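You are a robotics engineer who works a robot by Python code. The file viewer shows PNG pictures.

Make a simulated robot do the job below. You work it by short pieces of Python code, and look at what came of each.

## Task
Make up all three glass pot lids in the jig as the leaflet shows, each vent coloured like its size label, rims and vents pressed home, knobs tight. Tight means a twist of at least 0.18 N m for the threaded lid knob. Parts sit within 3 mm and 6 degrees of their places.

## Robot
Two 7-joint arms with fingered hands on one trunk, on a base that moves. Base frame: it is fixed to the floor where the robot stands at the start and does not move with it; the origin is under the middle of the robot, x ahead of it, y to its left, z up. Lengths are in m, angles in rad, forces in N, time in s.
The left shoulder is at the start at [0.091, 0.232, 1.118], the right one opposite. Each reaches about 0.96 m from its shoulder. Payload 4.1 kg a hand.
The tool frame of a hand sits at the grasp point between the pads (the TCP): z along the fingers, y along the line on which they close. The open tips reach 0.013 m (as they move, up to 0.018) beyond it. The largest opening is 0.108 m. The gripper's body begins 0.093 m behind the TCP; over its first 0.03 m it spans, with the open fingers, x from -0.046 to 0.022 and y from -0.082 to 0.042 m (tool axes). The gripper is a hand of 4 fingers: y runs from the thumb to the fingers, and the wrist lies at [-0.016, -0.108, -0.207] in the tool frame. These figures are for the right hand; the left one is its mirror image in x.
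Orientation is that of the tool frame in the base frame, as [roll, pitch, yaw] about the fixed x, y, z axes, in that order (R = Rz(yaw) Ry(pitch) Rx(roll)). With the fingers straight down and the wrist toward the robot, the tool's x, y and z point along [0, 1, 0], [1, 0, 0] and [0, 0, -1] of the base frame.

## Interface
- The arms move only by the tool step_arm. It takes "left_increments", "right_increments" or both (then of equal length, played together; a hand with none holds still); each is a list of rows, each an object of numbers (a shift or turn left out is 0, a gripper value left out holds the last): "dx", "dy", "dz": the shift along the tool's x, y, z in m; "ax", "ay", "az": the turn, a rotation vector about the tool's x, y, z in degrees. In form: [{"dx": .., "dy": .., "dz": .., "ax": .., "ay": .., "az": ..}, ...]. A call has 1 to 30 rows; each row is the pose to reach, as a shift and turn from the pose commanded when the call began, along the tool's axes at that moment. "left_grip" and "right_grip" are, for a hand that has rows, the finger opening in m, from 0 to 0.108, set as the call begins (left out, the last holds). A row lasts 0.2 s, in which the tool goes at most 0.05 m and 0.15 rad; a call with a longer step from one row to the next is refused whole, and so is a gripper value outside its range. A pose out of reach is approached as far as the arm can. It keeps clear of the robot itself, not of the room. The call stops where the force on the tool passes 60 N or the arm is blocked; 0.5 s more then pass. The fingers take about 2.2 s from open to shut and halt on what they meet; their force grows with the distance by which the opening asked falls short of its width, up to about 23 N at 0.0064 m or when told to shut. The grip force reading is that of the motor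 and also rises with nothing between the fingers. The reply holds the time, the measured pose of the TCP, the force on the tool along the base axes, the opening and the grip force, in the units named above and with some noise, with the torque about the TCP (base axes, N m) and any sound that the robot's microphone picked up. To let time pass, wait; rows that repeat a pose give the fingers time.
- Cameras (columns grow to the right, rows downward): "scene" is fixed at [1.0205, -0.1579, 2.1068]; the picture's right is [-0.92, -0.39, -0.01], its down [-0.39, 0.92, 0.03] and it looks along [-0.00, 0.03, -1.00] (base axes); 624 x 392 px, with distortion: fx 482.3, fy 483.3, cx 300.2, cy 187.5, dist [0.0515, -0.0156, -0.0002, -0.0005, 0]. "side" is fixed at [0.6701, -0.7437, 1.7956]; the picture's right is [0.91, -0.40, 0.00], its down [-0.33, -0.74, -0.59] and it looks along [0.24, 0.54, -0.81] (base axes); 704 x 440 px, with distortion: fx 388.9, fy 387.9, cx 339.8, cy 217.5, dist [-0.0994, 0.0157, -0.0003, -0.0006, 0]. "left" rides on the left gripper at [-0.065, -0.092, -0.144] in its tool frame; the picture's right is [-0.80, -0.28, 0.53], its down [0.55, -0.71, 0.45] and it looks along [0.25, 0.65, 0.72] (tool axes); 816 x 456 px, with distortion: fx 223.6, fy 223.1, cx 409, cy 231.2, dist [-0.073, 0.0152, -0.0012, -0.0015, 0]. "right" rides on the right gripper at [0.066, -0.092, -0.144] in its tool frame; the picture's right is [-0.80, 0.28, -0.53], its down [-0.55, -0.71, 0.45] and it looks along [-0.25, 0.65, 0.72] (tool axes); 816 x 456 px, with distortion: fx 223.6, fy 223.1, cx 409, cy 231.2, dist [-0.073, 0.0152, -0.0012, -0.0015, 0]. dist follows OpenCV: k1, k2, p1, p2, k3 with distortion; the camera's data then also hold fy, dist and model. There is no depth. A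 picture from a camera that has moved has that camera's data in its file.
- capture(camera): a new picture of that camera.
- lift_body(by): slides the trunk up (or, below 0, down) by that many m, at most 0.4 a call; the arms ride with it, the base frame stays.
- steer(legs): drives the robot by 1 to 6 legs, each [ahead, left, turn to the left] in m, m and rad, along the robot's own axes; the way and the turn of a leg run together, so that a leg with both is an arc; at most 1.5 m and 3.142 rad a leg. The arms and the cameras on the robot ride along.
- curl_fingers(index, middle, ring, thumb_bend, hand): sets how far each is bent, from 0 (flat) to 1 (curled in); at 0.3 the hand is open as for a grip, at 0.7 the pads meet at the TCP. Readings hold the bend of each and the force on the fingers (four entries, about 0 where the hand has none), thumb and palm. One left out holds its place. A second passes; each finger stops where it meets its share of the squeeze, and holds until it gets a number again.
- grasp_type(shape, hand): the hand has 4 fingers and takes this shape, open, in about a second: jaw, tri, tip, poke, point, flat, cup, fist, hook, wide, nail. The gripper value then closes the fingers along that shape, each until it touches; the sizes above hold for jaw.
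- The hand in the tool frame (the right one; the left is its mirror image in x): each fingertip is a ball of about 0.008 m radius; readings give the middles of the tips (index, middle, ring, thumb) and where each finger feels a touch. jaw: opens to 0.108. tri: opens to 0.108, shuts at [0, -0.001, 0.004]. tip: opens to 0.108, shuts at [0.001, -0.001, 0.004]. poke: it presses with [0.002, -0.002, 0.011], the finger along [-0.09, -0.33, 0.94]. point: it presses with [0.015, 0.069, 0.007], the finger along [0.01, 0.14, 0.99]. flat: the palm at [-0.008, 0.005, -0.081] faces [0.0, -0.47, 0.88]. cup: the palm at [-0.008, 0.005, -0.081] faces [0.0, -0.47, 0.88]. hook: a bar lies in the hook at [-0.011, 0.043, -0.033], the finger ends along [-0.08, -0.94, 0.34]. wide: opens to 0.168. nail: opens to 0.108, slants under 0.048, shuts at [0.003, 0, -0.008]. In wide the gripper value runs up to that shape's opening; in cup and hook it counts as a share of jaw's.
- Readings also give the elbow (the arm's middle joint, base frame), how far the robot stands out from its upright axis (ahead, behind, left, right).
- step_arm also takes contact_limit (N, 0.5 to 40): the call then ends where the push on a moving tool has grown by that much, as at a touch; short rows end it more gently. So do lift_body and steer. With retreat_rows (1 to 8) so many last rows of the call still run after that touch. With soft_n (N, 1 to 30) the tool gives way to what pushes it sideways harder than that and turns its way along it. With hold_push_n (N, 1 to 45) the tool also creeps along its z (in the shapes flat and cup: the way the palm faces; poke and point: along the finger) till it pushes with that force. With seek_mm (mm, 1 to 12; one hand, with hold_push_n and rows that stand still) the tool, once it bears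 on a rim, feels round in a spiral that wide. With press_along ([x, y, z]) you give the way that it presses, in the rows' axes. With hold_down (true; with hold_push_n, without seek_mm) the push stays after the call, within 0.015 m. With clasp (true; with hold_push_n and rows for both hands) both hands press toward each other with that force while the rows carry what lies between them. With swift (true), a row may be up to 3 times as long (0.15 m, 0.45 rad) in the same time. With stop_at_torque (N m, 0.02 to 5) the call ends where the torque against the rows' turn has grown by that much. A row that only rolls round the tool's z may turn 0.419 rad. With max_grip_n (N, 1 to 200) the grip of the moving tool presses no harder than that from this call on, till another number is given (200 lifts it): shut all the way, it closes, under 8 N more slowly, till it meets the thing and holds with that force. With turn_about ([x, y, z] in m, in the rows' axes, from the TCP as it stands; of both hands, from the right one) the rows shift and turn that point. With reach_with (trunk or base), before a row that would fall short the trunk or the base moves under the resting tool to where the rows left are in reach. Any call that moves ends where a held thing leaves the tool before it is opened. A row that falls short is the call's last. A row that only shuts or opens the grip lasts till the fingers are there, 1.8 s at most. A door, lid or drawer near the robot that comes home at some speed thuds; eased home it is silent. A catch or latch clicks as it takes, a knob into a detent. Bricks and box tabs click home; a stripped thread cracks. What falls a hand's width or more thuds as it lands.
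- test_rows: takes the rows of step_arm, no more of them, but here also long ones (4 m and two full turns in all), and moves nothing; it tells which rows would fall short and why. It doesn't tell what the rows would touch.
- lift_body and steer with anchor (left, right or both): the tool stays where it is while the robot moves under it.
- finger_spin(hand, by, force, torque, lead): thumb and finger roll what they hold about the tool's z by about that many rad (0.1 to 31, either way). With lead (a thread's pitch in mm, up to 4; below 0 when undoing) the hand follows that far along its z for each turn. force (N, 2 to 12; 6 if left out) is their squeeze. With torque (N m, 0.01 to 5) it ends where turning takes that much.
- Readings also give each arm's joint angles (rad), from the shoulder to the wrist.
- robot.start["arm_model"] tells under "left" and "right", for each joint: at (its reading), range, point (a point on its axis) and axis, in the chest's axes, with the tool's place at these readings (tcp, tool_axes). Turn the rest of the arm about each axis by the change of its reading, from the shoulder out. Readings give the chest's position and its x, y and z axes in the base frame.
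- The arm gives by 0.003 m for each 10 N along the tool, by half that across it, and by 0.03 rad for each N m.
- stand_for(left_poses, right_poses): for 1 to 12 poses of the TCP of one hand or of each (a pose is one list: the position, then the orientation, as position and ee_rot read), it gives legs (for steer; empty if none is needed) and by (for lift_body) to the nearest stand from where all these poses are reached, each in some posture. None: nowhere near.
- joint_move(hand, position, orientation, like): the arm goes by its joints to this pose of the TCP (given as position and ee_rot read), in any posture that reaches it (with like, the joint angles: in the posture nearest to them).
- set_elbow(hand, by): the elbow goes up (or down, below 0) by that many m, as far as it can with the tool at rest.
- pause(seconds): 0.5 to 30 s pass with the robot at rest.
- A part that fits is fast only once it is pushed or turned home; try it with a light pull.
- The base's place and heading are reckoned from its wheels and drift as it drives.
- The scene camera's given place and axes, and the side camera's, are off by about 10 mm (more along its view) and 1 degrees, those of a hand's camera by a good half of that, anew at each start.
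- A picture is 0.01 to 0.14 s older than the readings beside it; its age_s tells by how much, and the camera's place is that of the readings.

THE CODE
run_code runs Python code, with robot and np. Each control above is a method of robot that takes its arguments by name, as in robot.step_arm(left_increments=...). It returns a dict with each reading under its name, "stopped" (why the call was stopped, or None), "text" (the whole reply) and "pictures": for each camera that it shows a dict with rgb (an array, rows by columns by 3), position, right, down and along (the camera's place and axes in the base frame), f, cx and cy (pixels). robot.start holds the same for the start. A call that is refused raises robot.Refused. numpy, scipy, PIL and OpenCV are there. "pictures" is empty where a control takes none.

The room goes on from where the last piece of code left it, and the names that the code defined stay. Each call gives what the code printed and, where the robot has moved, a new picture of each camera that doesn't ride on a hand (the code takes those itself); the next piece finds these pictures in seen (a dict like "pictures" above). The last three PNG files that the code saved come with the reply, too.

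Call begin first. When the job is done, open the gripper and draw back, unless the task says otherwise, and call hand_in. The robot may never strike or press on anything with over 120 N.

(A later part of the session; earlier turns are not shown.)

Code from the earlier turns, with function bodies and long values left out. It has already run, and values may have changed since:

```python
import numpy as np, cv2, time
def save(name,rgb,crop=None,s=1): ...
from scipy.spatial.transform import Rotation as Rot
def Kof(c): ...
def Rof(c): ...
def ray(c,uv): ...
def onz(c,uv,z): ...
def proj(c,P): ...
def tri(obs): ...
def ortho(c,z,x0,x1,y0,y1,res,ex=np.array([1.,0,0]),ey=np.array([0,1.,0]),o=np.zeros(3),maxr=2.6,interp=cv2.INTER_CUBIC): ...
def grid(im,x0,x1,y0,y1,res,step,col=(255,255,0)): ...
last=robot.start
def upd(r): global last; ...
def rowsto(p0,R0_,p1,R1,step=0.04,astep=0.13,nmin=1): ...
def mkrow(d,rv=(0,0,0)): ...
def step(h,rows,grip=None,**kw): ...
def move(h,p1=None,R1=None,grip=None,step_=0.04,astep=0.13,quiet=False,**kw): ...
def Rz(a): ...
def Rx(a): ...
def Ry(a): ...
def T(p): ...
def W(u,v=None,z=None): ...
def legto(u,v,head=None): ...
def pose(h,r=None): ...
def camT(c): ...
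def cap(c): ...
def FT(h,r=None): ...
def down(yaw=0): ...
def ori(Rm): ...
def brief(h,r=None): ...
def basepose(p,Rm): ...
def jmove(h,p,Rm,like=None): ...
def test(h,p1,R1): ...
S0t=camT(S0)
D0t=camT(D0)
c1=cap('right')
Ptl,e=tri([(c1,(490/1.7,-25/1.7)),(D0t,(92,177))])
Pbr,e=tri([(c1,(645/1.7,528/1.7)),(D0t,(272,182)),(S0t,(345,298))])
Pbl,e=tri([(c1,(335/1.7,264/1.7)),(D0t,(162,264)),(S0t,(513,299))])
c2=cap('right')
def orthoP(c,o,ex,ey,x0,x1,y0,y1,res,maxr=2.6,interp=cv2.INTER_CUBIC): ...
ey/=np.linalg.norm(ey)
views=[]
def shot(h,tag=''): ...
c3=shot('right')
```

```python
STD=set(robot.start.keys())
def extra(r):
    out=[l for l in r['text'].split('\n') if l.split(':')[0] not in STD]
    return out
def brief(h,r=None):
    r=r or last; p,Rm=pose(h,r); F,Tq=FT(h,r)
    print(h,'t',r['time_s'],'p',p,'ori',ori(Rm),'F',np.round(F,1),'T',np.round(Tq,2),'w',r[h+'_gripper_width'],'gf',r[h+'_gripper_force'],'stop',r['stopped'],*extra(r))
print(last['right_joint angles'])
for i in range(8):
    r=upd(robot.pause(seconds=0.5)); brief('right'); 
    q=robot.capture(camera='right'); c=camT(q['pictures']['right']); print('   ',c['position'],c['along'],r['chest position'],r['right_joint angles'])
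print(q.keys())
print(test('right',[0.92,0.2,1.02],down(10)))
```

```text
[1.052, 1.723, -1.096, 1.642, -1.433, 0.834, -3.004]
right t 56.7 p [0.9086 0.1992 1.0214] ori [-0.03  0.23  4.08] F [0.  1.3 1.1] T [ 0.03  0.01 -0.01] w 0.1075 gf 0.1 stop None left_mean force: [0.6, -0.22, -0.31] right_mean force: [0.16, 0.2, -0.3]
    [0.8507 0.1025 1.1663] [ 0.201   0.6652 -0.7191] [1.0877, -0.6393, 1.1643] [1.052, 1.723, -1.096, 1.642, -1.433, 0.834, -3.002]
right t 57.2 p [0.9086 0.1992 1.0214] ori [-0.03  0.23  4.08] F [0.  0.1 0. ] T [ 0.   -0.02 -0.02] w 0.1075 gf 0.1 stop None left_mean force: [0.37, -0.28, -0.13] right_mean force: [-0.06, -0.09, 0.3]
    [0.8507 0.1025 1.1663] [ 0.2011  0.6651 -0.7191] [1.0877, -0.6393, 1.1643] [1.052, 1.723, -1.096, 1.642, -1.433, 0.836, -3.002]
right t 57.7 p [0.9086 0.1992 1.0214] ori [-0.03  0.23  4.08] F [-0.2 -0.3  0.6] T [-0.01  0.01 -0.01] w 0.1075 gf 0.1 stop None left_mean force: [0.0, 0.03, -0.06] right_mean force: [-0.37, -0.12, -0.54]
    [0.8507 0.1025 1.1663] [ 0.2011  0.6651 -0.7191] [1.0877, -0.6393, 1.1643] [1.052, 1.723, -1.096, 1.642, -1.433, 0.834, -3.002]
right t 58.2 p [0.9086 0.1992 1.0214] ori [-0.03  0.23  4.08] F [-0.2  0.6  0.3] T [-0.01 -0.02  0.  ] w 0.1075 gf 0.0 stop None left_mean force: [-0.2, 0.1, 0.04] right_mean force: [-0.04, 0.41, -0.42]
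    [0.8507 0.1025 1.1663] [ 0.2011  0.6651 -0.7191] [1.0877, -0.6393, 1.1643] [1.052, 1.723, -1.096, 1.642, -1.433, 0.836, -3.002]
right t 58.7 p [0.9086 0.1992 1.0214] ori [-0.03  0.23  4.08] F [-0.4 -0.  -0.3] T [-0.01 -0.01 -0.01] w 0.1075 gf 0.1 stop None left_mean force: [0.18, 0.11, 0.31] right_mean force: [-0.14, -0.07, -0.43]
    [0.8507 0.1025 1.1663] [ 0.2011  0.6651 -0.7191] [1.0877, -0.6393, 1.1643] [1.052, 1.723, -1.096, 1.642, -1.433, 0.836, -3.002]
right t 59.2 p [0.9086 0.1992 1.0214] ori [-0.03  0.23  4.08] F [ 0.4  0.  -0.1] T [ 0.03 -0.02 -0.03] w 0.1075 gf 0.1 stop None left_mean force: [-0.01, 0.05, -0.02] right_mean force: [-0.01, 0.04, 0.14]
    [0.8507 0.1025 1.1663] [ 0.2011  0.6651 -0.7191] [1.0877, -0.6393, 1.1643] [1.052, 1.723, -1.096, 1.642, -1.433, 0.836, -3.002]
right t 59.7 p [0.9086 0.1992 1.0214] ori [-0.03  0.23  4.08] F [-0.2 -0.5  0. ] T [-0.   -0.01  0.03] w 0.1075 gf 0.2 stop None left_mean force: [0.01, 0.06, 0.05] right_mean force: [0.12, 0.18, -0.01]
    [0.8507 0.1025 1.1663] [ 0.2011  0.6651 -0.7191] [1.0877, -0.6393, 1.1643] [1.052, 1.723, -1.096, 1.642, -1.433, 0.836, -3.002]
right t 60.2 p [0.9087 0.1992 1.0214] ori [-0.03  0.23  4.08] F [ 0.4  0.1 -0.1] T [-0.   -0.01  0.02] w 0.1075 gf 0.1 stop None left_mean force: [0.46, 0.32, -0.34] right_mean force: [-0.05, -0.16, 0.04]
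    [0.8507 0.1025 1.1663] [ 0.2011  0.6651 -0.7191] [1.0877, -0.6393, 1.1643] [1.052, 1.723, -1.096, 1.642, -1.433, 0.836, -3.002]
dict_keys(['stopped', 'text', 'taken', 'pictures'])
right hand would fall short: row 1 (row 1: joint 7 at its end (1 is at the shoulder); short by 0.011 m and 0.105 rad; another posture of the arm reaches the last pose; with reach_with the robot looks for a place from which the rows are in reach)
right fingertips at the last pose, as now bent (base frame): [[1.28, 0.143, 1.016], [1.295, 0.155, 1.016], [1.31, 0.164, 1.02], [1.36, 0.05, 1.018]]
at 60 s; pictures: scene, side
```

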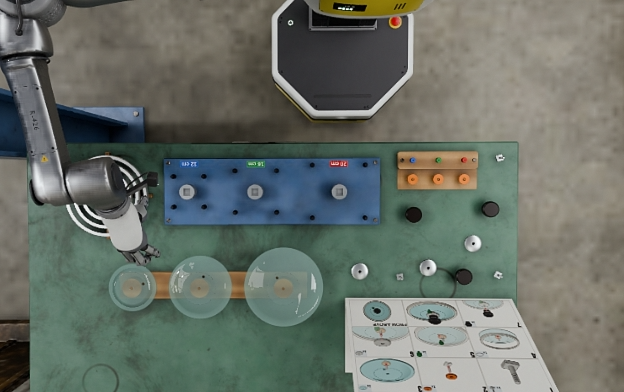

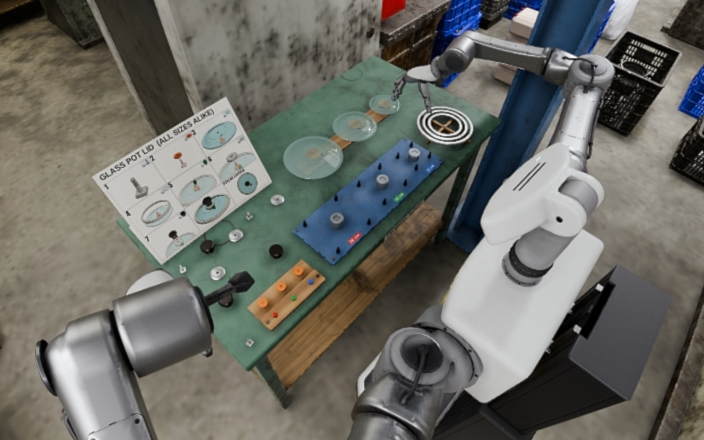

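```python
def settle(t=1.0): return upd(robot.pause(seconds=t))
def brief(h,r=None):
    r=r or last; p,Rm=pose(h,r); F,Tq=FT(h,r)
    print(h,'t',r['time_s'],'p',p,'ori',ori(Rm),'F',np.round(F,1),'T',np.round(Tq,2),'w',r[h+'_gripper_width'],'gf',r[h+'_gripper_force'],'stop',r['stopped'],*[e for e in extra(r) if 'mean force' not in e])
views=[shot('right')]
plan=[([0.95,0.18,1.02],down(-20)),([0.80,0.16,1.0],down(-10)),([0.68,0.2,1.02],Rx(-15)@down(10)),([0.62,0.15,0.99],down(25)),([0.55,0.12,0.99],Ry(15)@down(0)),([0.5,0.18,1.0],down(-25)),
([0.42,0.15,1.0],Rx(15)@down(10)),([0.35,0.15,1.0],down(40)),([0.30,0.12,0.98],Ry(-15)@down(15)),([0.28,0.25,1.0],down(15)),([0.42,0.28,1.0],down(35)),([0.40,0.2,1.1],Rx(-20)@down(20))]
for p,Rm in plan:
    move('right',p,Rm); settle(1.5); views.append(shot('right')); print(last['right_joint angles'])
for c in views: print(c['tR'].T@(c['position']-c['tp']),Rot.from_matrix(c['tR'].T@Rof(c)).as_euler('xyz',degrees=True))
def mosaic(ims,n=2):
    ims=list(ims)
    while len(ims)%n: ims.append(np.zeros_like(ims[0]))
    return np.vstack([np.hstack(ims[i:i+n]) for i in range(0,len(ims),n)])
save('a.png',mosaic([c['rgb'] for c in views[1:7]]));save('b.png',mosaic([c['rgb'] for c in views[7:13]]))
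```

```text
right t 61.5 p [0.9508 0.1783 1.0203] ori [  0.09  -0.06 -19.81] F [-0.4 -0.4 -0.7] T [-0.01 -0.04 -0.01] w 0.1075 gf 0.0 stop None right joints allow a turn about the tool's z of: [5.76, -0.175]
[1.077, 1.778, -1.098, 1.717, -1.723, 0.958, -2.449]
right t 64.2 p [0.7971 0.1596 1.0012] ori [ -0.26  -0.11 -10.13] F [0.2 0.8 0.8] T [-0.04 -0.03  0.  ] w 0.1075 gf 0.0 stop None right joints allow a turn about the tool's z of: [5.585, -0.524]
[1.173, 1.639, -1.087, 2.025, -1.895, 1.101, -2.164]
right t 67.6 p [0.6825 0.1988 1.0187] ori [-14.64   2.46  10.04] F [-0.1  0.4  0.7] T [-0.03 -0.02 -0.02] w 0.1075 gf 0.0 stop None right joints allow a turn about the tool's z of: [5.934, -0.349]
[1.325, 1.292, -1.108, 1.731, -1.611, 1.29, -2.564]
right t 70.7 p [0.6197 0.1508 0.9893] ori [-0.03 -0.11 24.88] F [-0.   0.4 -1.1] T [ 0.02  0.01 -0.03] w 0.1075 gf 0.0 stop None right joints allow a turn about the tool's z of: [5.76, -0.175]
[1.236, 1.332, -1.07, 2.084, -1.85, 1.052, -2.461]
right t 73.5 p [0.5476 0.1186 0.9923] ori [ 0.15 15.13 -0.27] F [ 0.1 -0.4  0. ] T [ 0.01 -0.04  0.  ] w 0.1075 gf 0.1 stop None right joints allow a turn about the tool's z of: [5.236, -0.698]
[1.26, 1.19, -1.025, 2.257, -2.058, 1.267, -1.651]
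right t 76.3 p [0.4996 0.1816 0.9978] ori [ -0.21  -0.23 -25.04] F [ 0.9  0.8 -0.4] T [0.01 0.02 0.02] w 0.1075 gf 0.0 stop None right joints allow a turn about the tool's z of: [4.887, -1.222]
[1.522, 0.77, -1.187, 1.908, -2.084, 1.799, -1.36]
right t 80.1 p [0.424  0.1484 0.9998] ori [15.1  -2.64  9.81] F [-0.9  0.  -0.5] T [-0.01 -0.01  0.05] w 0.1075 gf 0.0 stop None right joints allow a turn about the tool's z of: [5.061, -1.047]
[1.576, 0.737, -1.264, 2.175, -2.356, 1.576, -1.567]
right t 83.2 p [0.3497 0.1515 1.0002] ori [-0.21  0.06 39.89] F [-0.4 -0.1  0.3] T [ 0.    0.   -0.01] w 0.1075 gf 0.0 stop None right joints allow a turn about the tool's z of: [6.283, -0.349]
[1.573, 0.686, -1.244, 1.829, -1.923, 1.131, -2.281]
right t 86.4 p [0.2982 0.1173 0.9829] ori [ -3.82 -14.55  15.6 ] F [-0.2 -0.5 -0.2] T [-0.02 -0.02  0.02] w 0.1075 gf 0.0 stop None right joints allow a turn about the tool's z of: [1.745, -0.873]
[1.778, 0.321, -1.363, 1.674, -1.99, 1.599, -1.778]
right t 89.8 p [0.2798 0.2529 0.9954] ori [ 0.09 -0.17 14.79] F [ 0.2 -0.3 -0.4] T [0.   0.   0.01] w 0.1075 gf 0.0 stop None right joints allow a turn about the tool's z of: [1.745, -0.698]
[1.669, 0.398, -1.297, 1.368, -2.025, 1.264, -2.019]
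right t 92.6 p [0.4212 0.2802 1.0004] ori [-0.03  0.17 35.19] F [-0.7  0.5  0.7] T [-0.    0.02 -0.02] w 0.1075 gf 0.0 stop None right joints allow a turn about the tool's z of: [2.618, -0.175]
[1.487, 0.752, -1.218, 1.494, -1.803, 1.037, -2.651]
right t 95.3 p [0.4021 0.1999 1.1045] ori [-18.48   6.82  18.92] F [ 1.1  0.3 -0.6] T [ 0.02  0.03 -0.01] w 0.1075 gf 0.0 stop None right joints allow a turn about the tool's z of: [1.92, -0.524]
[1.682, 0.71, -1.178, 1.436, -1.511, 1.436, -2.365]
[ 0.0653 -0.0924 -0.1446] [ 31.9509  32.2287 160.5747]
[ 0.0654 -0.0934 -0.145 ] [ 31.8626  32.1045 160.3521]
[ 0.0648 -0.0925 -0.1438] [ 32.0015  32.1354 160.5475]
[ 0.0658 -0.0912 -0.1448] [ 32.0457  32.2345 160.5042]
[ 0.0666 -0.0924 -0.1451] [ 31.879   32.143  160.5534]
[ 0.0658 -0.092  -0.1434] [ 31.9036  32.1209 160.4139]
[ 0.0655 -0.0926 -0.1449] [ 32.09    32.1066 160.5819]
[ 0.0667 -0.0924 -0.1445] [ 31.9932  32.1617 160.5471]
[ 0.0671 -0.0925 -0.1449] [ 31.9203  32.2622 160.4281]
[ 0.0666 -0.0922 -0.1441] [ 31.8711  32.1104 160.4965]
[ 0.0649 -0.0926 -0.1444] [ 31.8903  32.12   160.252 ]
[ 0.0653 -0.0934 -0.1445] [ 32.0734  32.2698 160.4444]
[ 0.0679 -0.0915 -0.1428] [ 31.8009  32.1689 160.3706]
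at 97 s; pictures: scene, side, a.png, b.png
```

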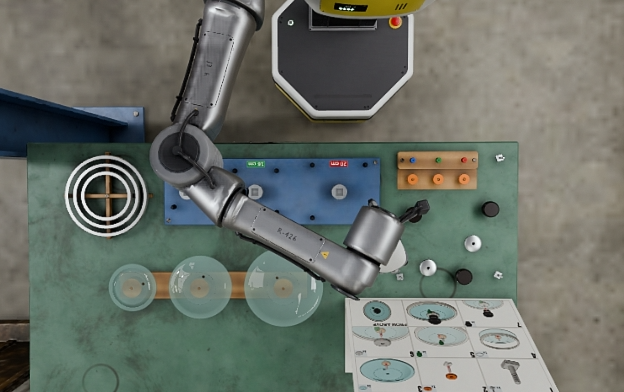

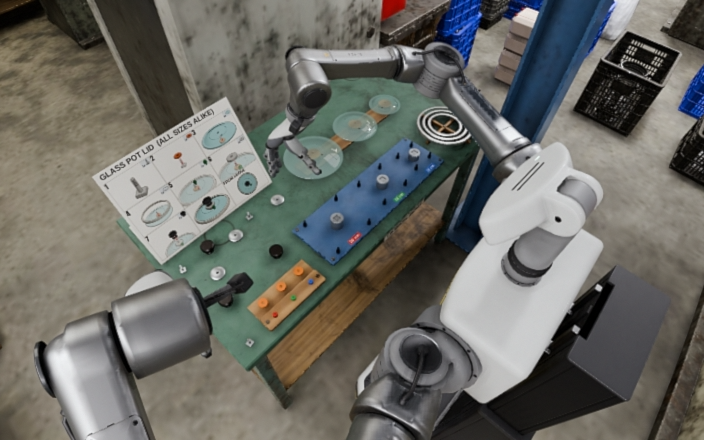

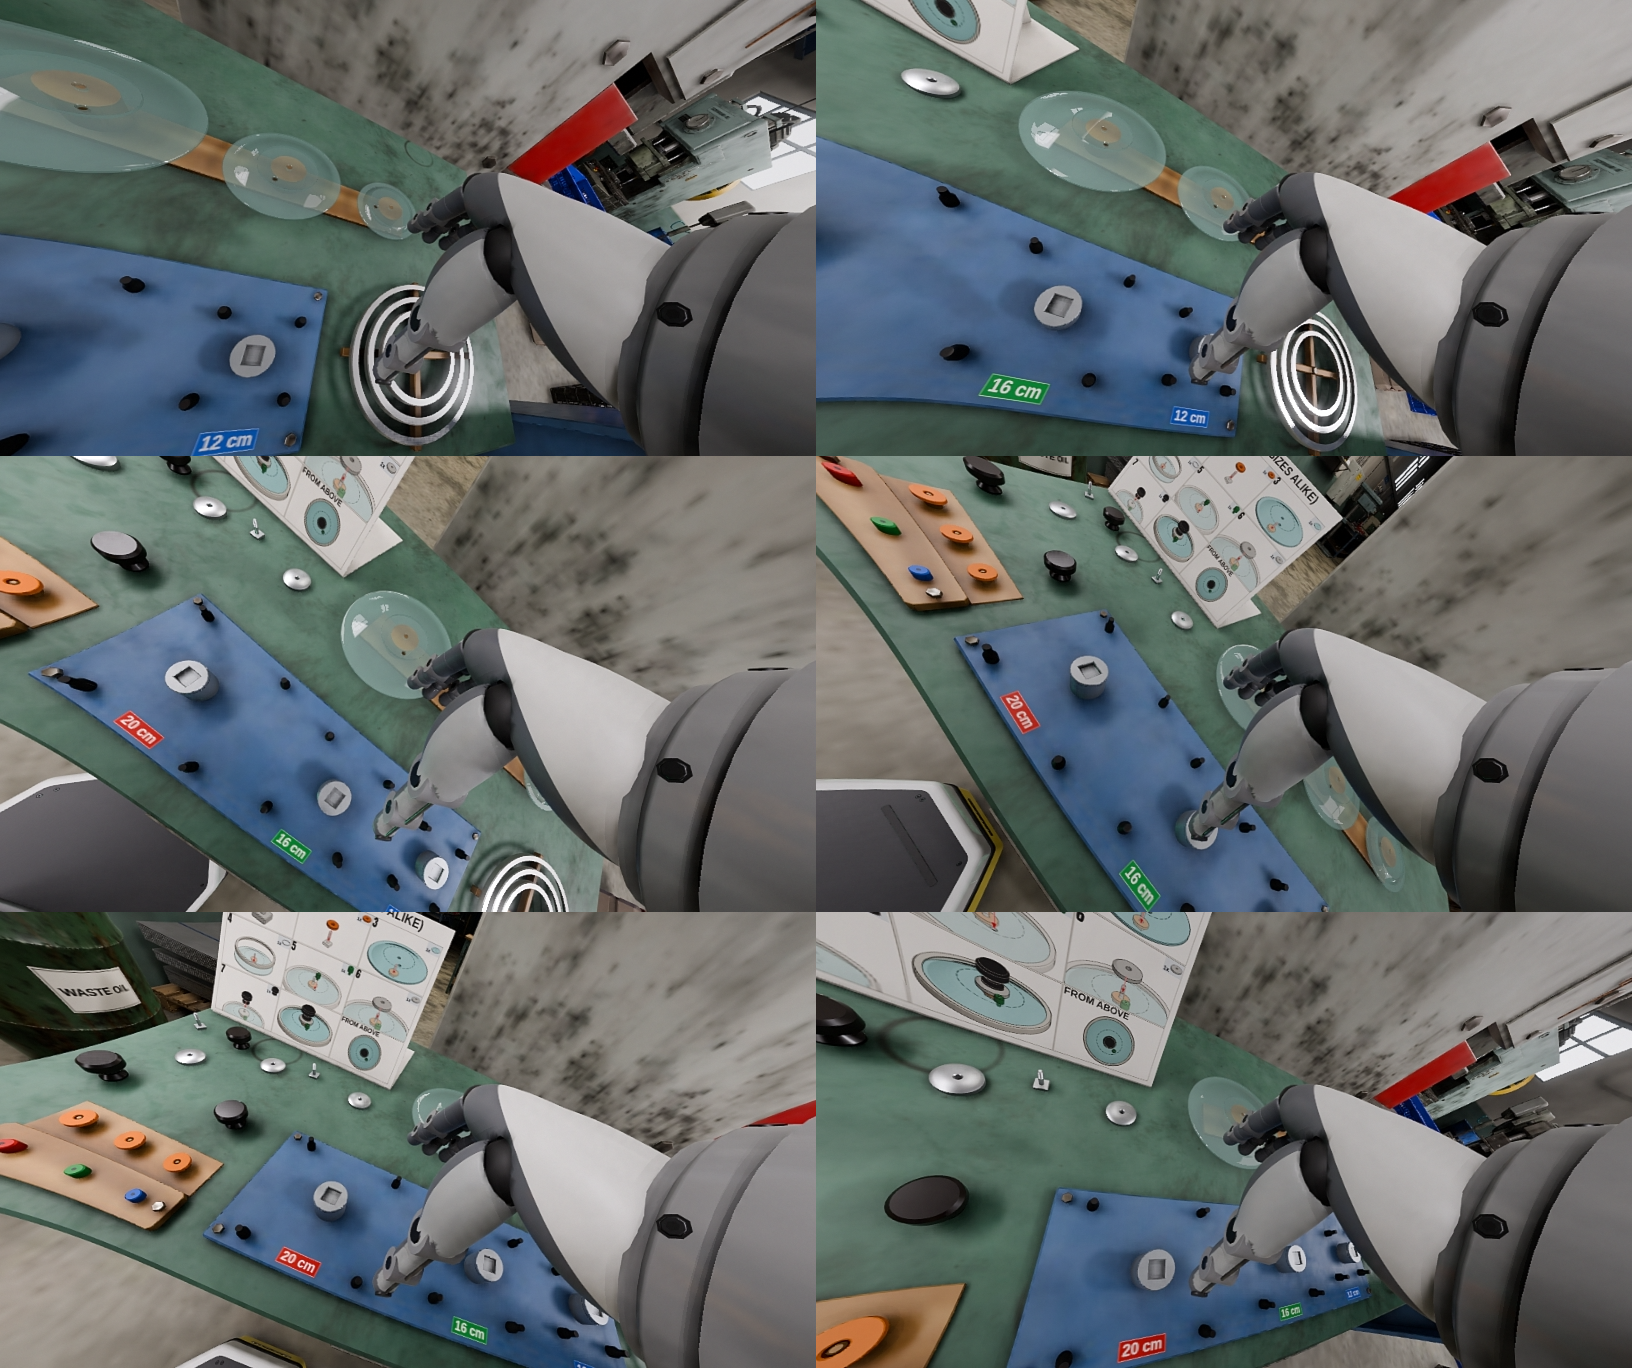

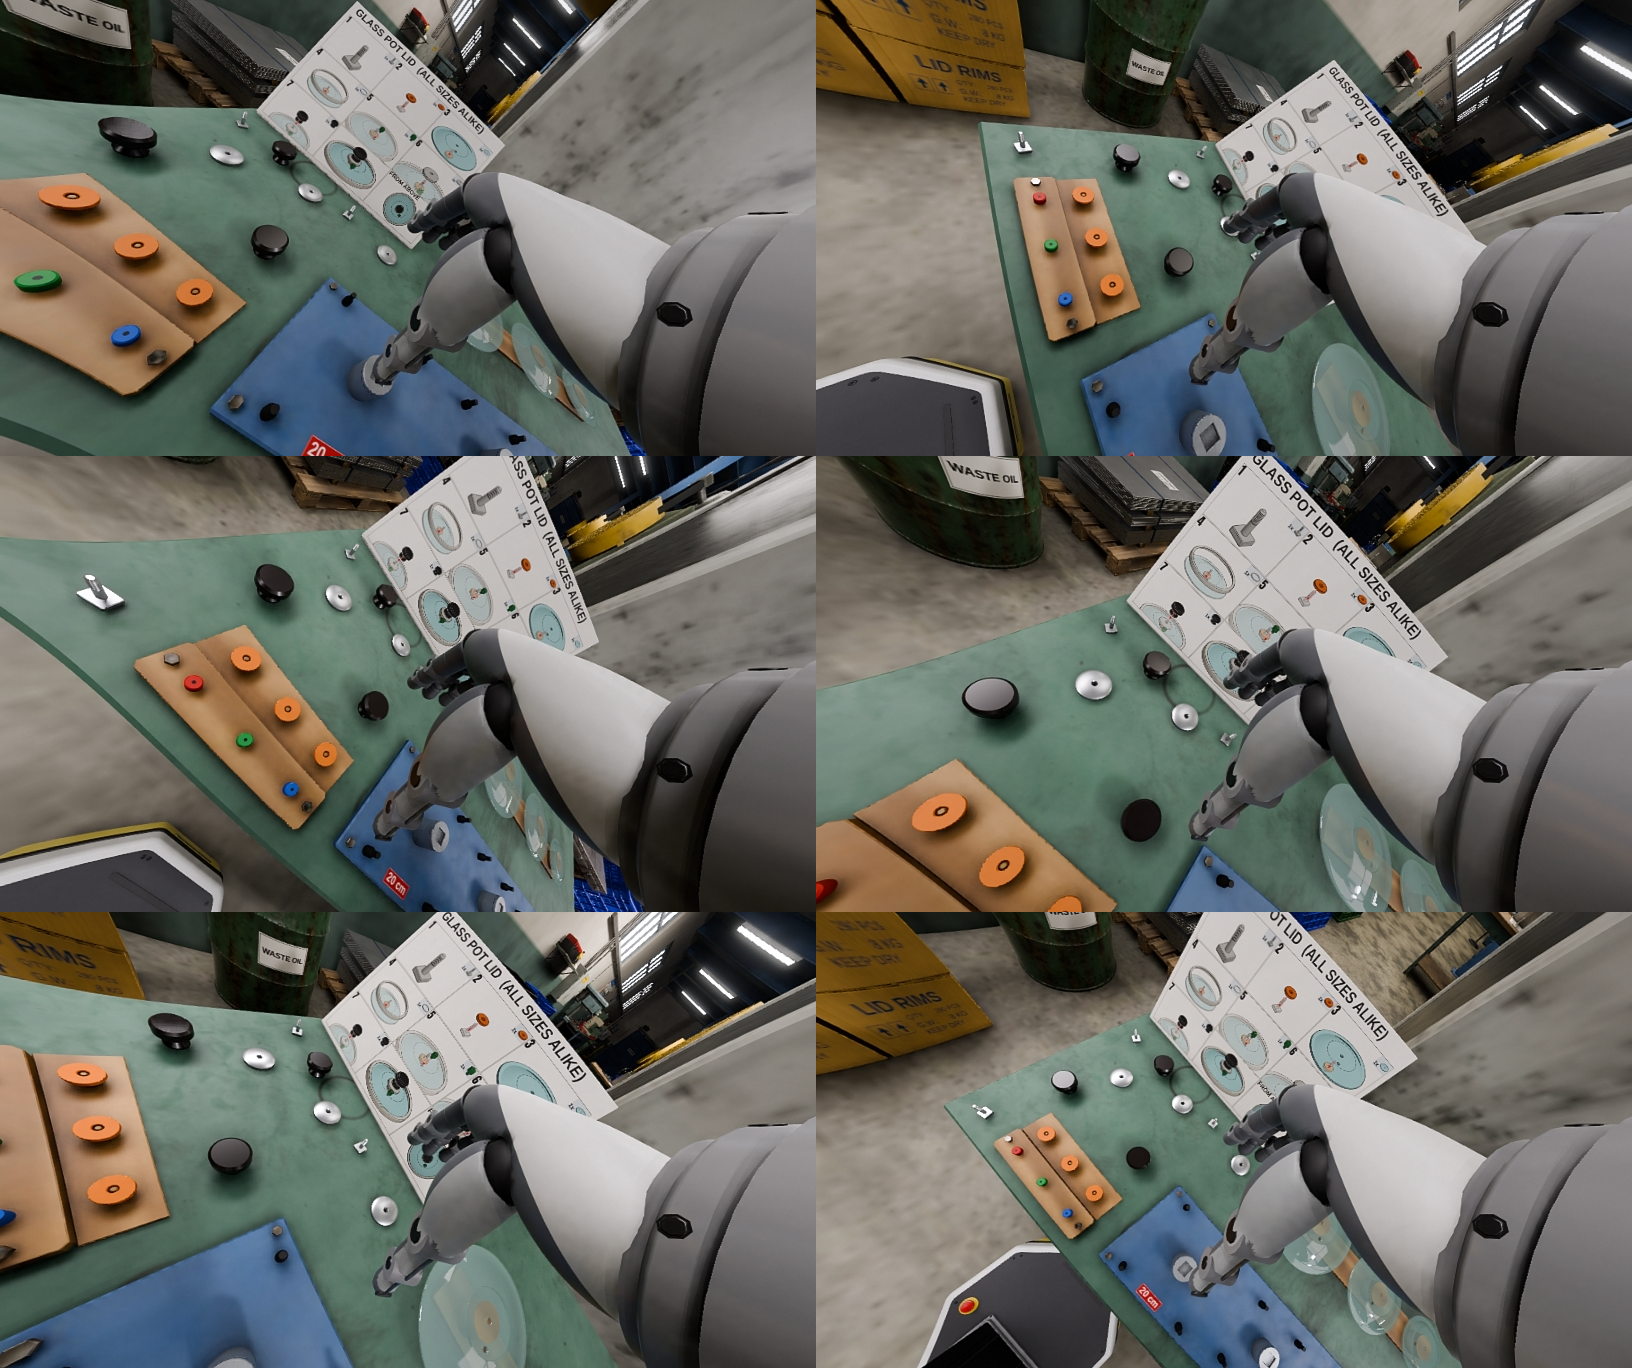

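```python
move('right',[0.85,0.05,1.15],down(-10))
lviews=[]
plan=[([0.05,0.12,1.02],down(0)),([0.12,0.2,1.0],down(-25)),([0.15,0.12,0.99],Ry(15)@down(15)),([0.22,0.25,1.02],Rx(-15)@down(-10)),([0.30,0.15,1.0],down(-35)),([0.30,0.15,1.0],Rx(15)@down(0)),
([0.38,0.15,1.0],down(15)),([0.45,0.12,0.99],Ry(-15)@down(-15)),([0.55,0.15,1.0],down(-10)),([0.58,0.2,1.05],Ry(15)@down(-35))]
for p,Rm in plan:
    move('left',p,Rm); settle(1.5); lviews.append(shot('left')); print(last['left_joint angles'])
for c in lviews: print(c['tR'].T@(c['position']-c['tp']),Rot.from_matrix(c['tR'].T@Rof(c)).as_euler('xyz',degrees=True))
move('left',[0.1,0.05,1.12],down(0))
save('a.png',mosaic([c['rgb'] for c in lviews[:6]]));save('b.png',mosaic([c['rgb'] for c in lviews[6:]]))
```

```text
right t 99.6 p [0.8524 0.0511 1.1482] ori [-0.15  0.29 -9.61] F [0.6 0.1 0.1] T [-0.03 -0.01 -0.02] w 0.1075 gf 0.1 stop None right joints allow a turn about the tool's z of: [1.047, -0.349]
left t 101.6 p [0.0492 0.1223 1.0185] ori [ 0.09  0.17 -0.22] F [-0.1 -0.5 -0.2] T [ 0.   -0.02  0.03] w 0.1075 gf 0.1 stop None left joints allow a turn about the tool's z of: [0.349, -5.76]
[1.225, 1.801, -1.168, 2.115, -1.758, 0.955, -2.365]
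left t 104.4 p [0.1202 0.2003 0.9982] ori [ -0.38  -0.23 -24.75] F [-0.1 -0.6  0.1] T [ 0.   -0.07  0.02] w 0.1075 gf 0.3 stop None left joints allow a turn about the tool's z of: [0.0, -6.109]
[1.265, 1.531, -1.236, 1.864, -1.56, 0.838, -2.885]
left t 108.2 p [0.1486 0.1204 0.9883] ori [ 3.99 14.55 15.2 ] F [-0.6 -0.9 -0.6] T [ 0.   -0.02  0.02] w 0.1075 gf 0.0 stop None left joints allow a turn about the tool's z of: [0.873, -5.061]
[1.452, 1.288, -1.26, 2.285, -2.124, 1.7, -1.676]
left t 111.8 p [0.2208 0.2493 1.0199] ori [-14.42  -2.92  -9.67] F [0.5 0.5 1. ] T [-0.   -0.01  0.  ] w 0.1075 gf 0.0 stop None left joints allow a turn about the tool's z of: [0.349, -2.443]
[1.421, 1.129, -1.175, 1.585, -1.637, 1.299, -2.508]
left t 114.6 p [0.2993 0.1494 0.9985] ori [ -0.55   0.23 -34.89] F [-0.1 -0.6  0.9] T [ 0.01 -0.01  0.  ] w 0.1075 gf 0.1 stop None left joints allow a turn about the tool's z of: [0.175, -5.934]
[1.351, 1.196, -1.134, 2.059, -1.815, 1.058, -2.492]
left t 118.3 p [0.301  0.1515 0.9991] ori [15.33  0.17  0.24] F [-0.2  0.1 -0.9] T [-0.01  0.02 -0.01] w 0.1075 gf 0.0 stop None left joints allow a turn about the tool's z of: [1.047, -5.061]
[1.391, 1.028, -1.124, 2.332, -2.363, 1.62, -1.573]
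left t 121.6 p [0.379  0.1495 0.9999] ori [-0.49  0.   14.85] F [0.5 0.3 0.2] T [-0.02 -0.    0.01] w 0.1075 gf 0.0 stop None left joints allow a turn about the tool's z of: [1.222, -4.887]
[1.539, 0.752, -1.173, 1.998, -2.061, 1.775, -1.391]
left t 124.9 p [0.4514 0.1217 0.9896] ori [  4.27 -14.27 -15.63] F [0.  0.5 0.5] T [-0.03 -0.01  0.01] w 0.1075 gf 0.0 stop None left joints allow a turn about the tool's z of: [0.873, -5.236]
[1.407, 0.81, -1.108, 2.136, -2.176, 1.312, -1.644]
left t 128.1 p [0.5516 0.149  1.0023] ori [ -0.15  -0.06 -10.01] F [-0.3  0.4  0.1] T [ 0.    0.01 -0.01] w 0.1075 gf 0.1 stop None left joints allow a turn about the tool's z of: [1.047, -5.934]
[1.639, 0.429, -1.203, 1.719, -2.098, 1.552, -1.696]
left t 131.3 p [0.5803 0.1996 1.0485] ori [ -8.74  12.2  -35.98] F [ 0.2 -0.5  0.4] T [-0.01 -0.02  0.04] w 0.1075 gf 0.1 stop None left joints allow a turn about the tool's z of: [0.349, -1.571]
[1.745, 0.346, -1.196, 1.342, -1.895, 1.449, -2.443]
[-0.0657 -0.0922 -0.1441] [  32.0215  -32.1308 -160.5847]
[-0.0669 -0.0916 -0.1426] [  31.8704  -32.1158 -160.4989]
[-0.0661 -0.092  -0.1442] [  31.9345  -32.0511 -160.3777]
[-0.0663 -0.0909 -0.1444] [  31.9017  -32.1851 -160.4938]
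[-0.0667 -0.0912 -0.1434] [  31.9832  -32.2059 -160.4591]
[-0.0665 -0.0913 -0.1458] [  31.9616  -32.1629 -160.3973]
[-0.0663 -0.0919 -0.1454] [  31.9923  -32.1988 -160.4631]
[-0.0671 -0.0924 -0.1449] [  32.0767  -32.2113 -160.6029]
[-0.0659 -0.0907 -0.1436] [  31.8021  -32.191  -160.4469]
[-0.0655 -0.0926 -0.145 ] [  31.7343  -32.0615 -160.383 ]
left t 136.6 p [0.0976 0.0475 1.1193] ori [-0.09  0.29  0.18] F [ 0.6 -0.  -0.4] T [0.01 0.01 0.  ] w 0.1075 gf 0.1 stop None left joints allow a turn about the tool's z of: [0.349, -5.585]
at 137 s; pictures: scene, side, a.png, b.png
```

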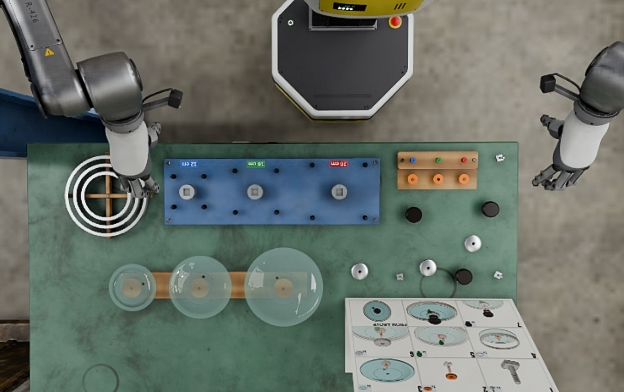

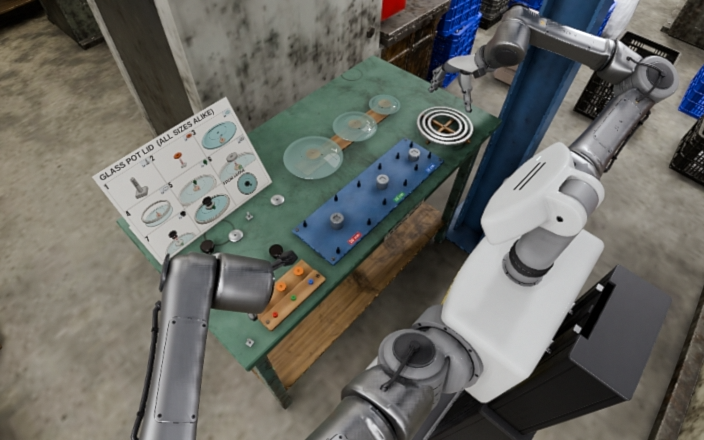

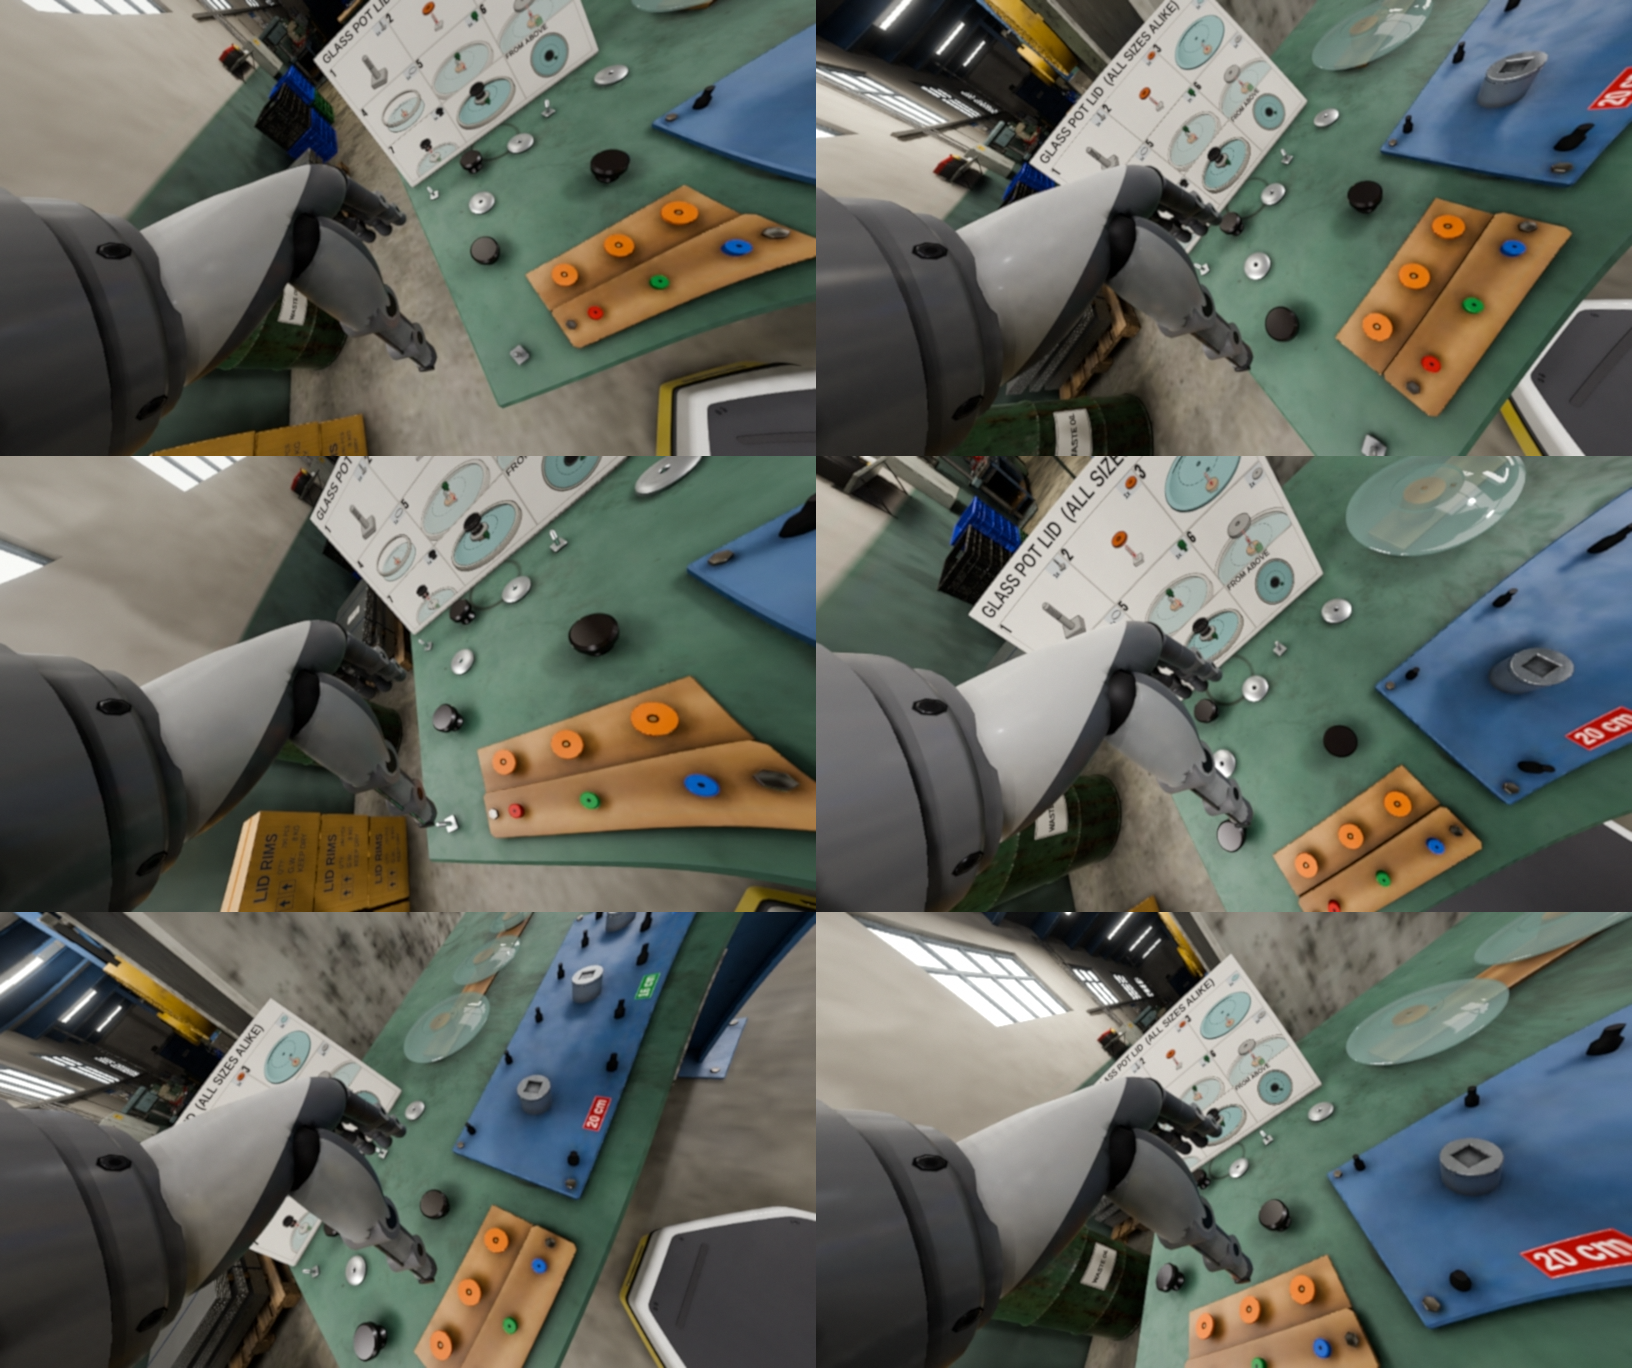

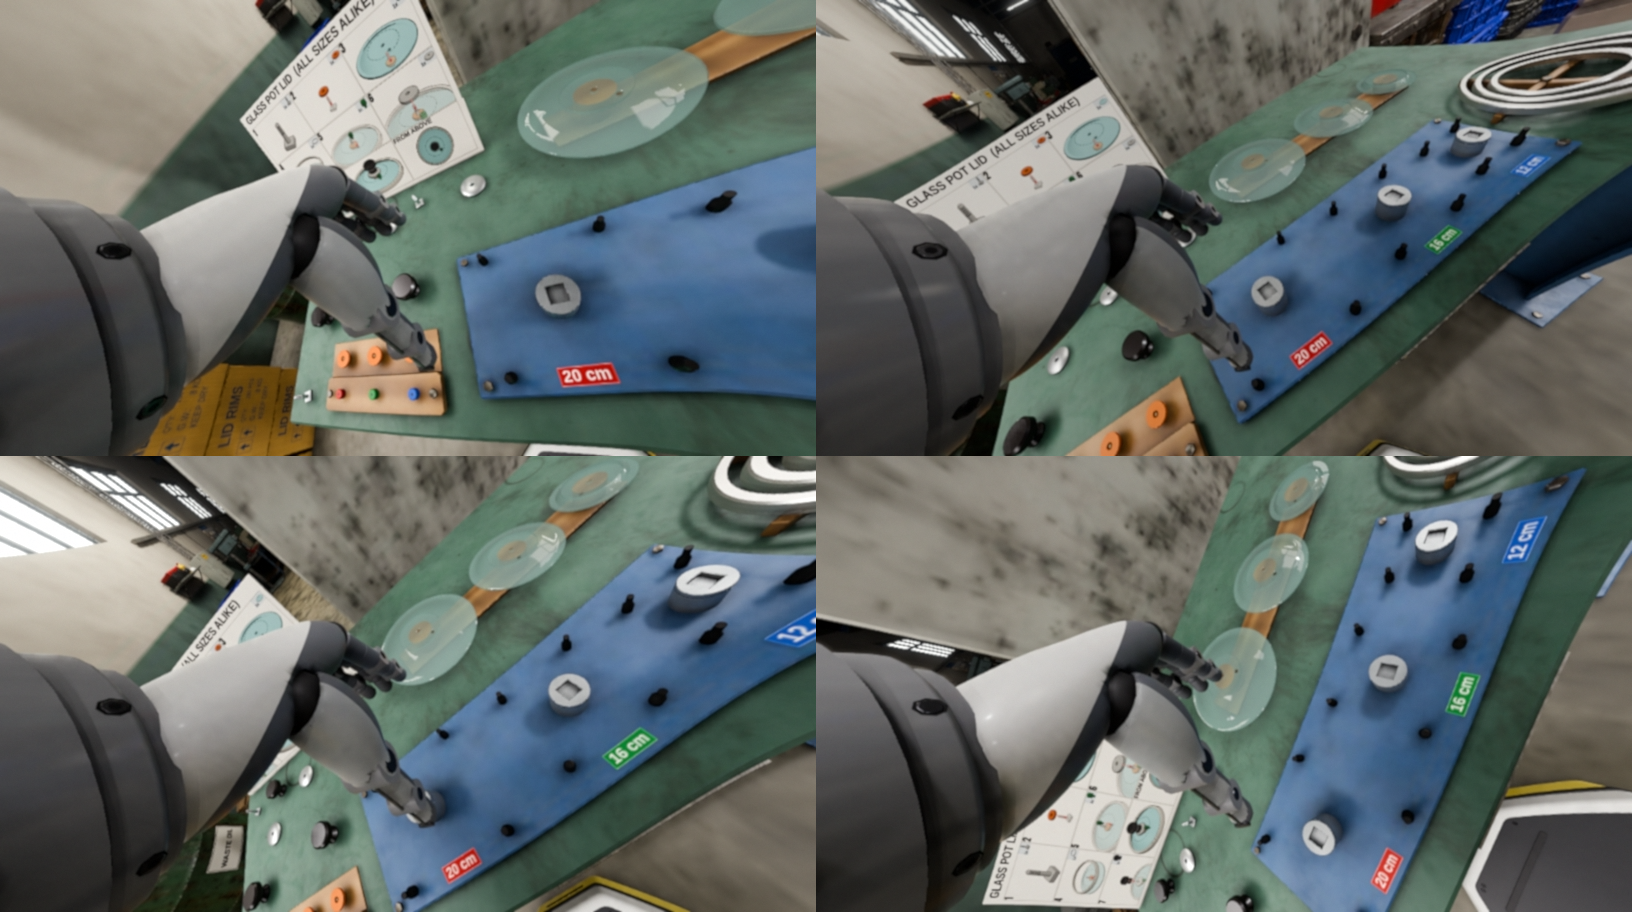

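```python
MASK={}
for h,pts in dict(right=[(400,215),(440,192),(470,170),(500,165),(600,200),(670,238),(750,205),(816,198),(816,456),(635,456),(605,408),(515,306),(468,353),(437,357),(394,393),(367,386),(370,356),(405,312),(420,278),(432,254),(403,238)],
 left=[(0,178),(90,200),(145,222),(230,180),(315,157),(348,167),(413,208),(405,232),(377,248),(393,302),(442,348),(440,376),(412,377),(382,350),(342,340),(295,287),(244,349),(190,389),(170,456),(0,456)]).items():
    m=np.full((456,816),255,np.uint8); cv2.fillPoly(m,[np.array(pts)],0); m[:3]=0;m[-3:]=0;m[:,:3]=0;m[:,-3:]=0; MASK[h]=m
v=views
print('lab20',tri([(v[3],(139,729-456)),(v[4],(1020-816,711-456)),(v[5],(299,1261-912)),(v[6],(1142-816,1347-912))]))
print('post20',tri([(v[3],(187,677-456)),(v[4],(1089-816,671-456)),(v[5],(330,1195-912)),(v[6],(1156-816,1268-912))]))
print('w3',tri([(v[7],(195,292)),(v[8],(1112-816,285)),(v[9],(326,754-456)),(v[11],(112,1189-912))]))
print('vb',tri([(v[7],(125,335)),(v[8],(1065-816,298)),(v[9],(291,789-456))]))
print('cov',tri([(v[7],(226,154)),(v[8],(1178-816,178)),(v[9],(338,596-456)),(v[11],(259,1057-912))]))
print('leaf',tri([(v[7],(257,110)),(v[9],(361,532-456)),(v[10],(1127-816,600-456)),(v[11],(322,1021-912))]))
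print('leaftop',tri([(v[7],(499,141)),(v[9],(598,644-456)),(v[10],(1446-816,661-456)),(v[12],(1416-816,1058-912))]))
print('corner',tri([(v[8],(979-816,122)),(v[12],(945-816,1105-912))]))
```

```text
lab20 (array([0.4778, 0.0546, 0.8524]), [0.0015, 0.002, 0.0011, 0.001])
post20 (array([0.4778, 0.1259, 0.8855]), [0.0023, 0.0025, 0.0024, 0.001])
w3 (array([0.2962, 0.0975, 0.8599]), [0.0028, 0.0016, 0.0003, 0.001])
vb (array([0.295 , 0.0489, 0.864 ]), [0.0016, 0.0019, 0.0006])
cov (array([0.1378, 0.2654, 0.8447]), [0.0017, 0.0012, 0.0008, 0.0004])
leaf (array([0.0408, 0.4111, 0.8431]), [0.0007, 0.0016, 0.0005, 0.0018])
leaftop (array([0.4567, 0.5303, 1.112 ]), [0.0107, 0.0056, 0.0025, 0.0078])
corner (array([0.03  , 0.007 , 0.8417]), [0.0013, 0.0013])
at 137 s; pictures: none, as the robot has not moved
```

```python
EX=np.array([1.,0,0]);EY=np.array([0,1.,0])
def patch(c,P,ex,ey,half,res,mask=True):
    n=int(round(half/res)); xs=np.arange(-n,n+1)*res
    X,Y=np.meshgrid(xs,-xs)
    Pp=np.array(P)+X[...,None]*ex+Y[...,None]*ey
    Q=(Pp-c['position'])@Rof(c)
    zz=np.maximum(Q[...,2],1e-6); x=np.clip(Q[...,0]/zz,-4,4);y=np.clip(Q[...,1]/zz,-4,4)
    k1,k2,p1,p2,k3=c['dist'];r2=x*x+y*y
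    ok=(Q[...,2]>0)&(r2<2.5**2)
    f=1+k1*r2+k2*r2*r2+k3*r2**3
    xd=x*f+2*p1*x*y+p2*(r2+2*x*x); yd=y*f+p1*(r2+2*y*y)+2*p2*x*y
    Um=np.where(ok,c['f']*xd+c['cx'],-10).astype(np.float32);Vm=np.where(ok,c['fy']*yd+c['cy'],-10).astype(np.float32)
    im=cv2.remap(c['rgb'],Um,Vm,cv2.INTER_CUBIC)
    M=MASK[c['hand']] if (mask and c.get('hand') in MASK) else np.full(c['rgb'].shape[:2],255,np.uint8)
    m=cv2.remap(M,Um,Vm,cv2.INTER_NEAREST)>0
    return im,m
def gsd(c,P,ex,ey):
    a=proj(c,np.array([P,P+1e-3*ex,P+1e-3*ey])); J=np.stack([a[1]-a[0],a[2]-a[0]],1)
    s=np.linalg.svd(J)[1]; return 1e-3/s[1]
def feat(im,res,blur=0.0008,hp=0.008):
    g=im.astype(np.float32)
    return cv2.GaussianBlur(g,(0,0),blur/res)-cv2.GaussianBlur(g,(0,0),hp/res)
def match(c,lm,search,res=0.0005,mask=True):
    im,m=patch(c,lm['P'],lm['ex'],lm['ey'],lm['half']+search+0.008,res,mask)
    k=int(round(0.008/res)); f=feat(im,res)[k:-k,k:-k]; m=m[k:-k,k:-k]
    s=cv2.matchTemplate(f,lm['T'],cv2.TM_CCOEFF_NORMED)
    i,j=np.unravel_index(np.argmax(s),s.shape)
    if i in(0,s.shape[0]-1) or j in(0,s.shape[1]-1): return None
    n=lm['T'].shape[0]
    if not m[i:i+n,j:j+n].all(): return None
    di=0.5*(s[i-1,j]-s[i+1,j])/(s[i-1,j]-2*s[i,j]+s[i+1,j]); dj=0.5*(s[i,j-1]-s[i,j+1])/(s[i,j-1]-2*s[i,j]+s[i,j+1])
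    cc=(s.shape[0]-1)/2
    P=lm['P']+(j+dj-cc)*res*lm['ex']-(i+di-cc)*res*lm['ey']
    return proj(c,P),float(s[i,j])
def settemplate(lm,cams,res=0.0005):
    best=None
    for c in cams:
        im,m=patch(c,lm['P'],lm['ex'],lm['ey'],lm['half']+0.008,res)
        if not m.all(): continue
        g=gsd(c,lm['P'],lm['ex'],lm['ey'])*(1.5 if c['hand']=='left' else 1)
        d=c['position']-lm['P']; g/=abs(np.cross(lm['ex'],lm['ey'])@d/np.linalg.norm(d))
        if best is None or g<best[0]: best=(g,im)
    if best is None: return False
    k=int(round(0.008/res)); lm['T']=feat(best[1],res)[k:-k,k:-k].copy(); lm['im']=best[1]; return True
LM=[]
def addlm(n,P,half,ex=EX,ey=EY): LM.append(dict(name=n,P=np.array(P,float),half=half,ex=ex,ey=ey))
for n,u in(('20',0.478),('16',0.688),('12',0.858)):
    addlm('labA'+n,[u-0.012,0.055,0.852],0.014);addlm('labB'+n,[u+0.012,0.055,0.852],0.014);addlm('post'+n,[u,0.126,0.8855],0.013)
for i,u in enumerate((0.166,0.231,0.296)):
    addlm('w%d'%i,[u,0.0975,0.860],0.016);addlm('v%d'%i,[u,0.049,0.864],0.010)
ley=np.array([0,0.5303-0.4111+0.03,1.112-0.8431-0.02]);ley/=np.linalg.norm(ley)
ley=np.array([0,np.sin(np.radians(30)),np.cos(np.radians(30))])
for a in np.arange(0.04,0.41,0.045):
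    for b in np.arange(0.03,0.29,0.05): addlm('leaf',np.array([0.0408,0.4111,0.8431])+a*EX+b*ley,0.02,EX,ley)
for a in np.arange(0.08,1.0,0.05):
    for b in np.arange(0.04,0.40,0.05):
        if (a<0.35 and b<0.14) or (0.35<a<0.94 and b<0.23) or (a>0.46 and b>0.25): continue
        addlm('tab',[a,b,0.842],0.018)
allv=views+lviews
LM=[l for l in LM if settemplate(l,allv)]
def gather(cams,search,thr=0.75):
    obs=[]
    for i,c in enumerate(cams):
        for j,l in enumerate(LM):
            if gsd(c,l['P'],l['ex'],l['ey'])>0.003 or ((l['P']-c['position'])@c['along'])<0.05: continue
            m=match(c,l,search)
            if m and m[1]>thr: obs.append((i,j,m[0],m[1]))
    return obs
t=time.time();obs=gather(allv,0.012);print(len(LM),len(obs),time.time()-t)
from collections import Counter
print(Counter(LM[o[1]]['name'] for o in obs))
save('a.png',mosaic([cv2.resize(l['im'],(100,100)) for l in LM],12))
```

```text
122 700 50.63812041282654
Counter({'leaf': 398, 'tab': 211, 'w1': 12, 'w0': 10, 'labB20': 9, 'v2': 8, 'v1': 8, 'labA16': 7, 'labA20': 7, 'labB16': 6, 'w2': 6, 'v0': 6, 'labA12': 3, 'labB12': 3, 'post16': 2, 'post12': 2, 'post20': 2})
at 137 s; pictures: a.png
```

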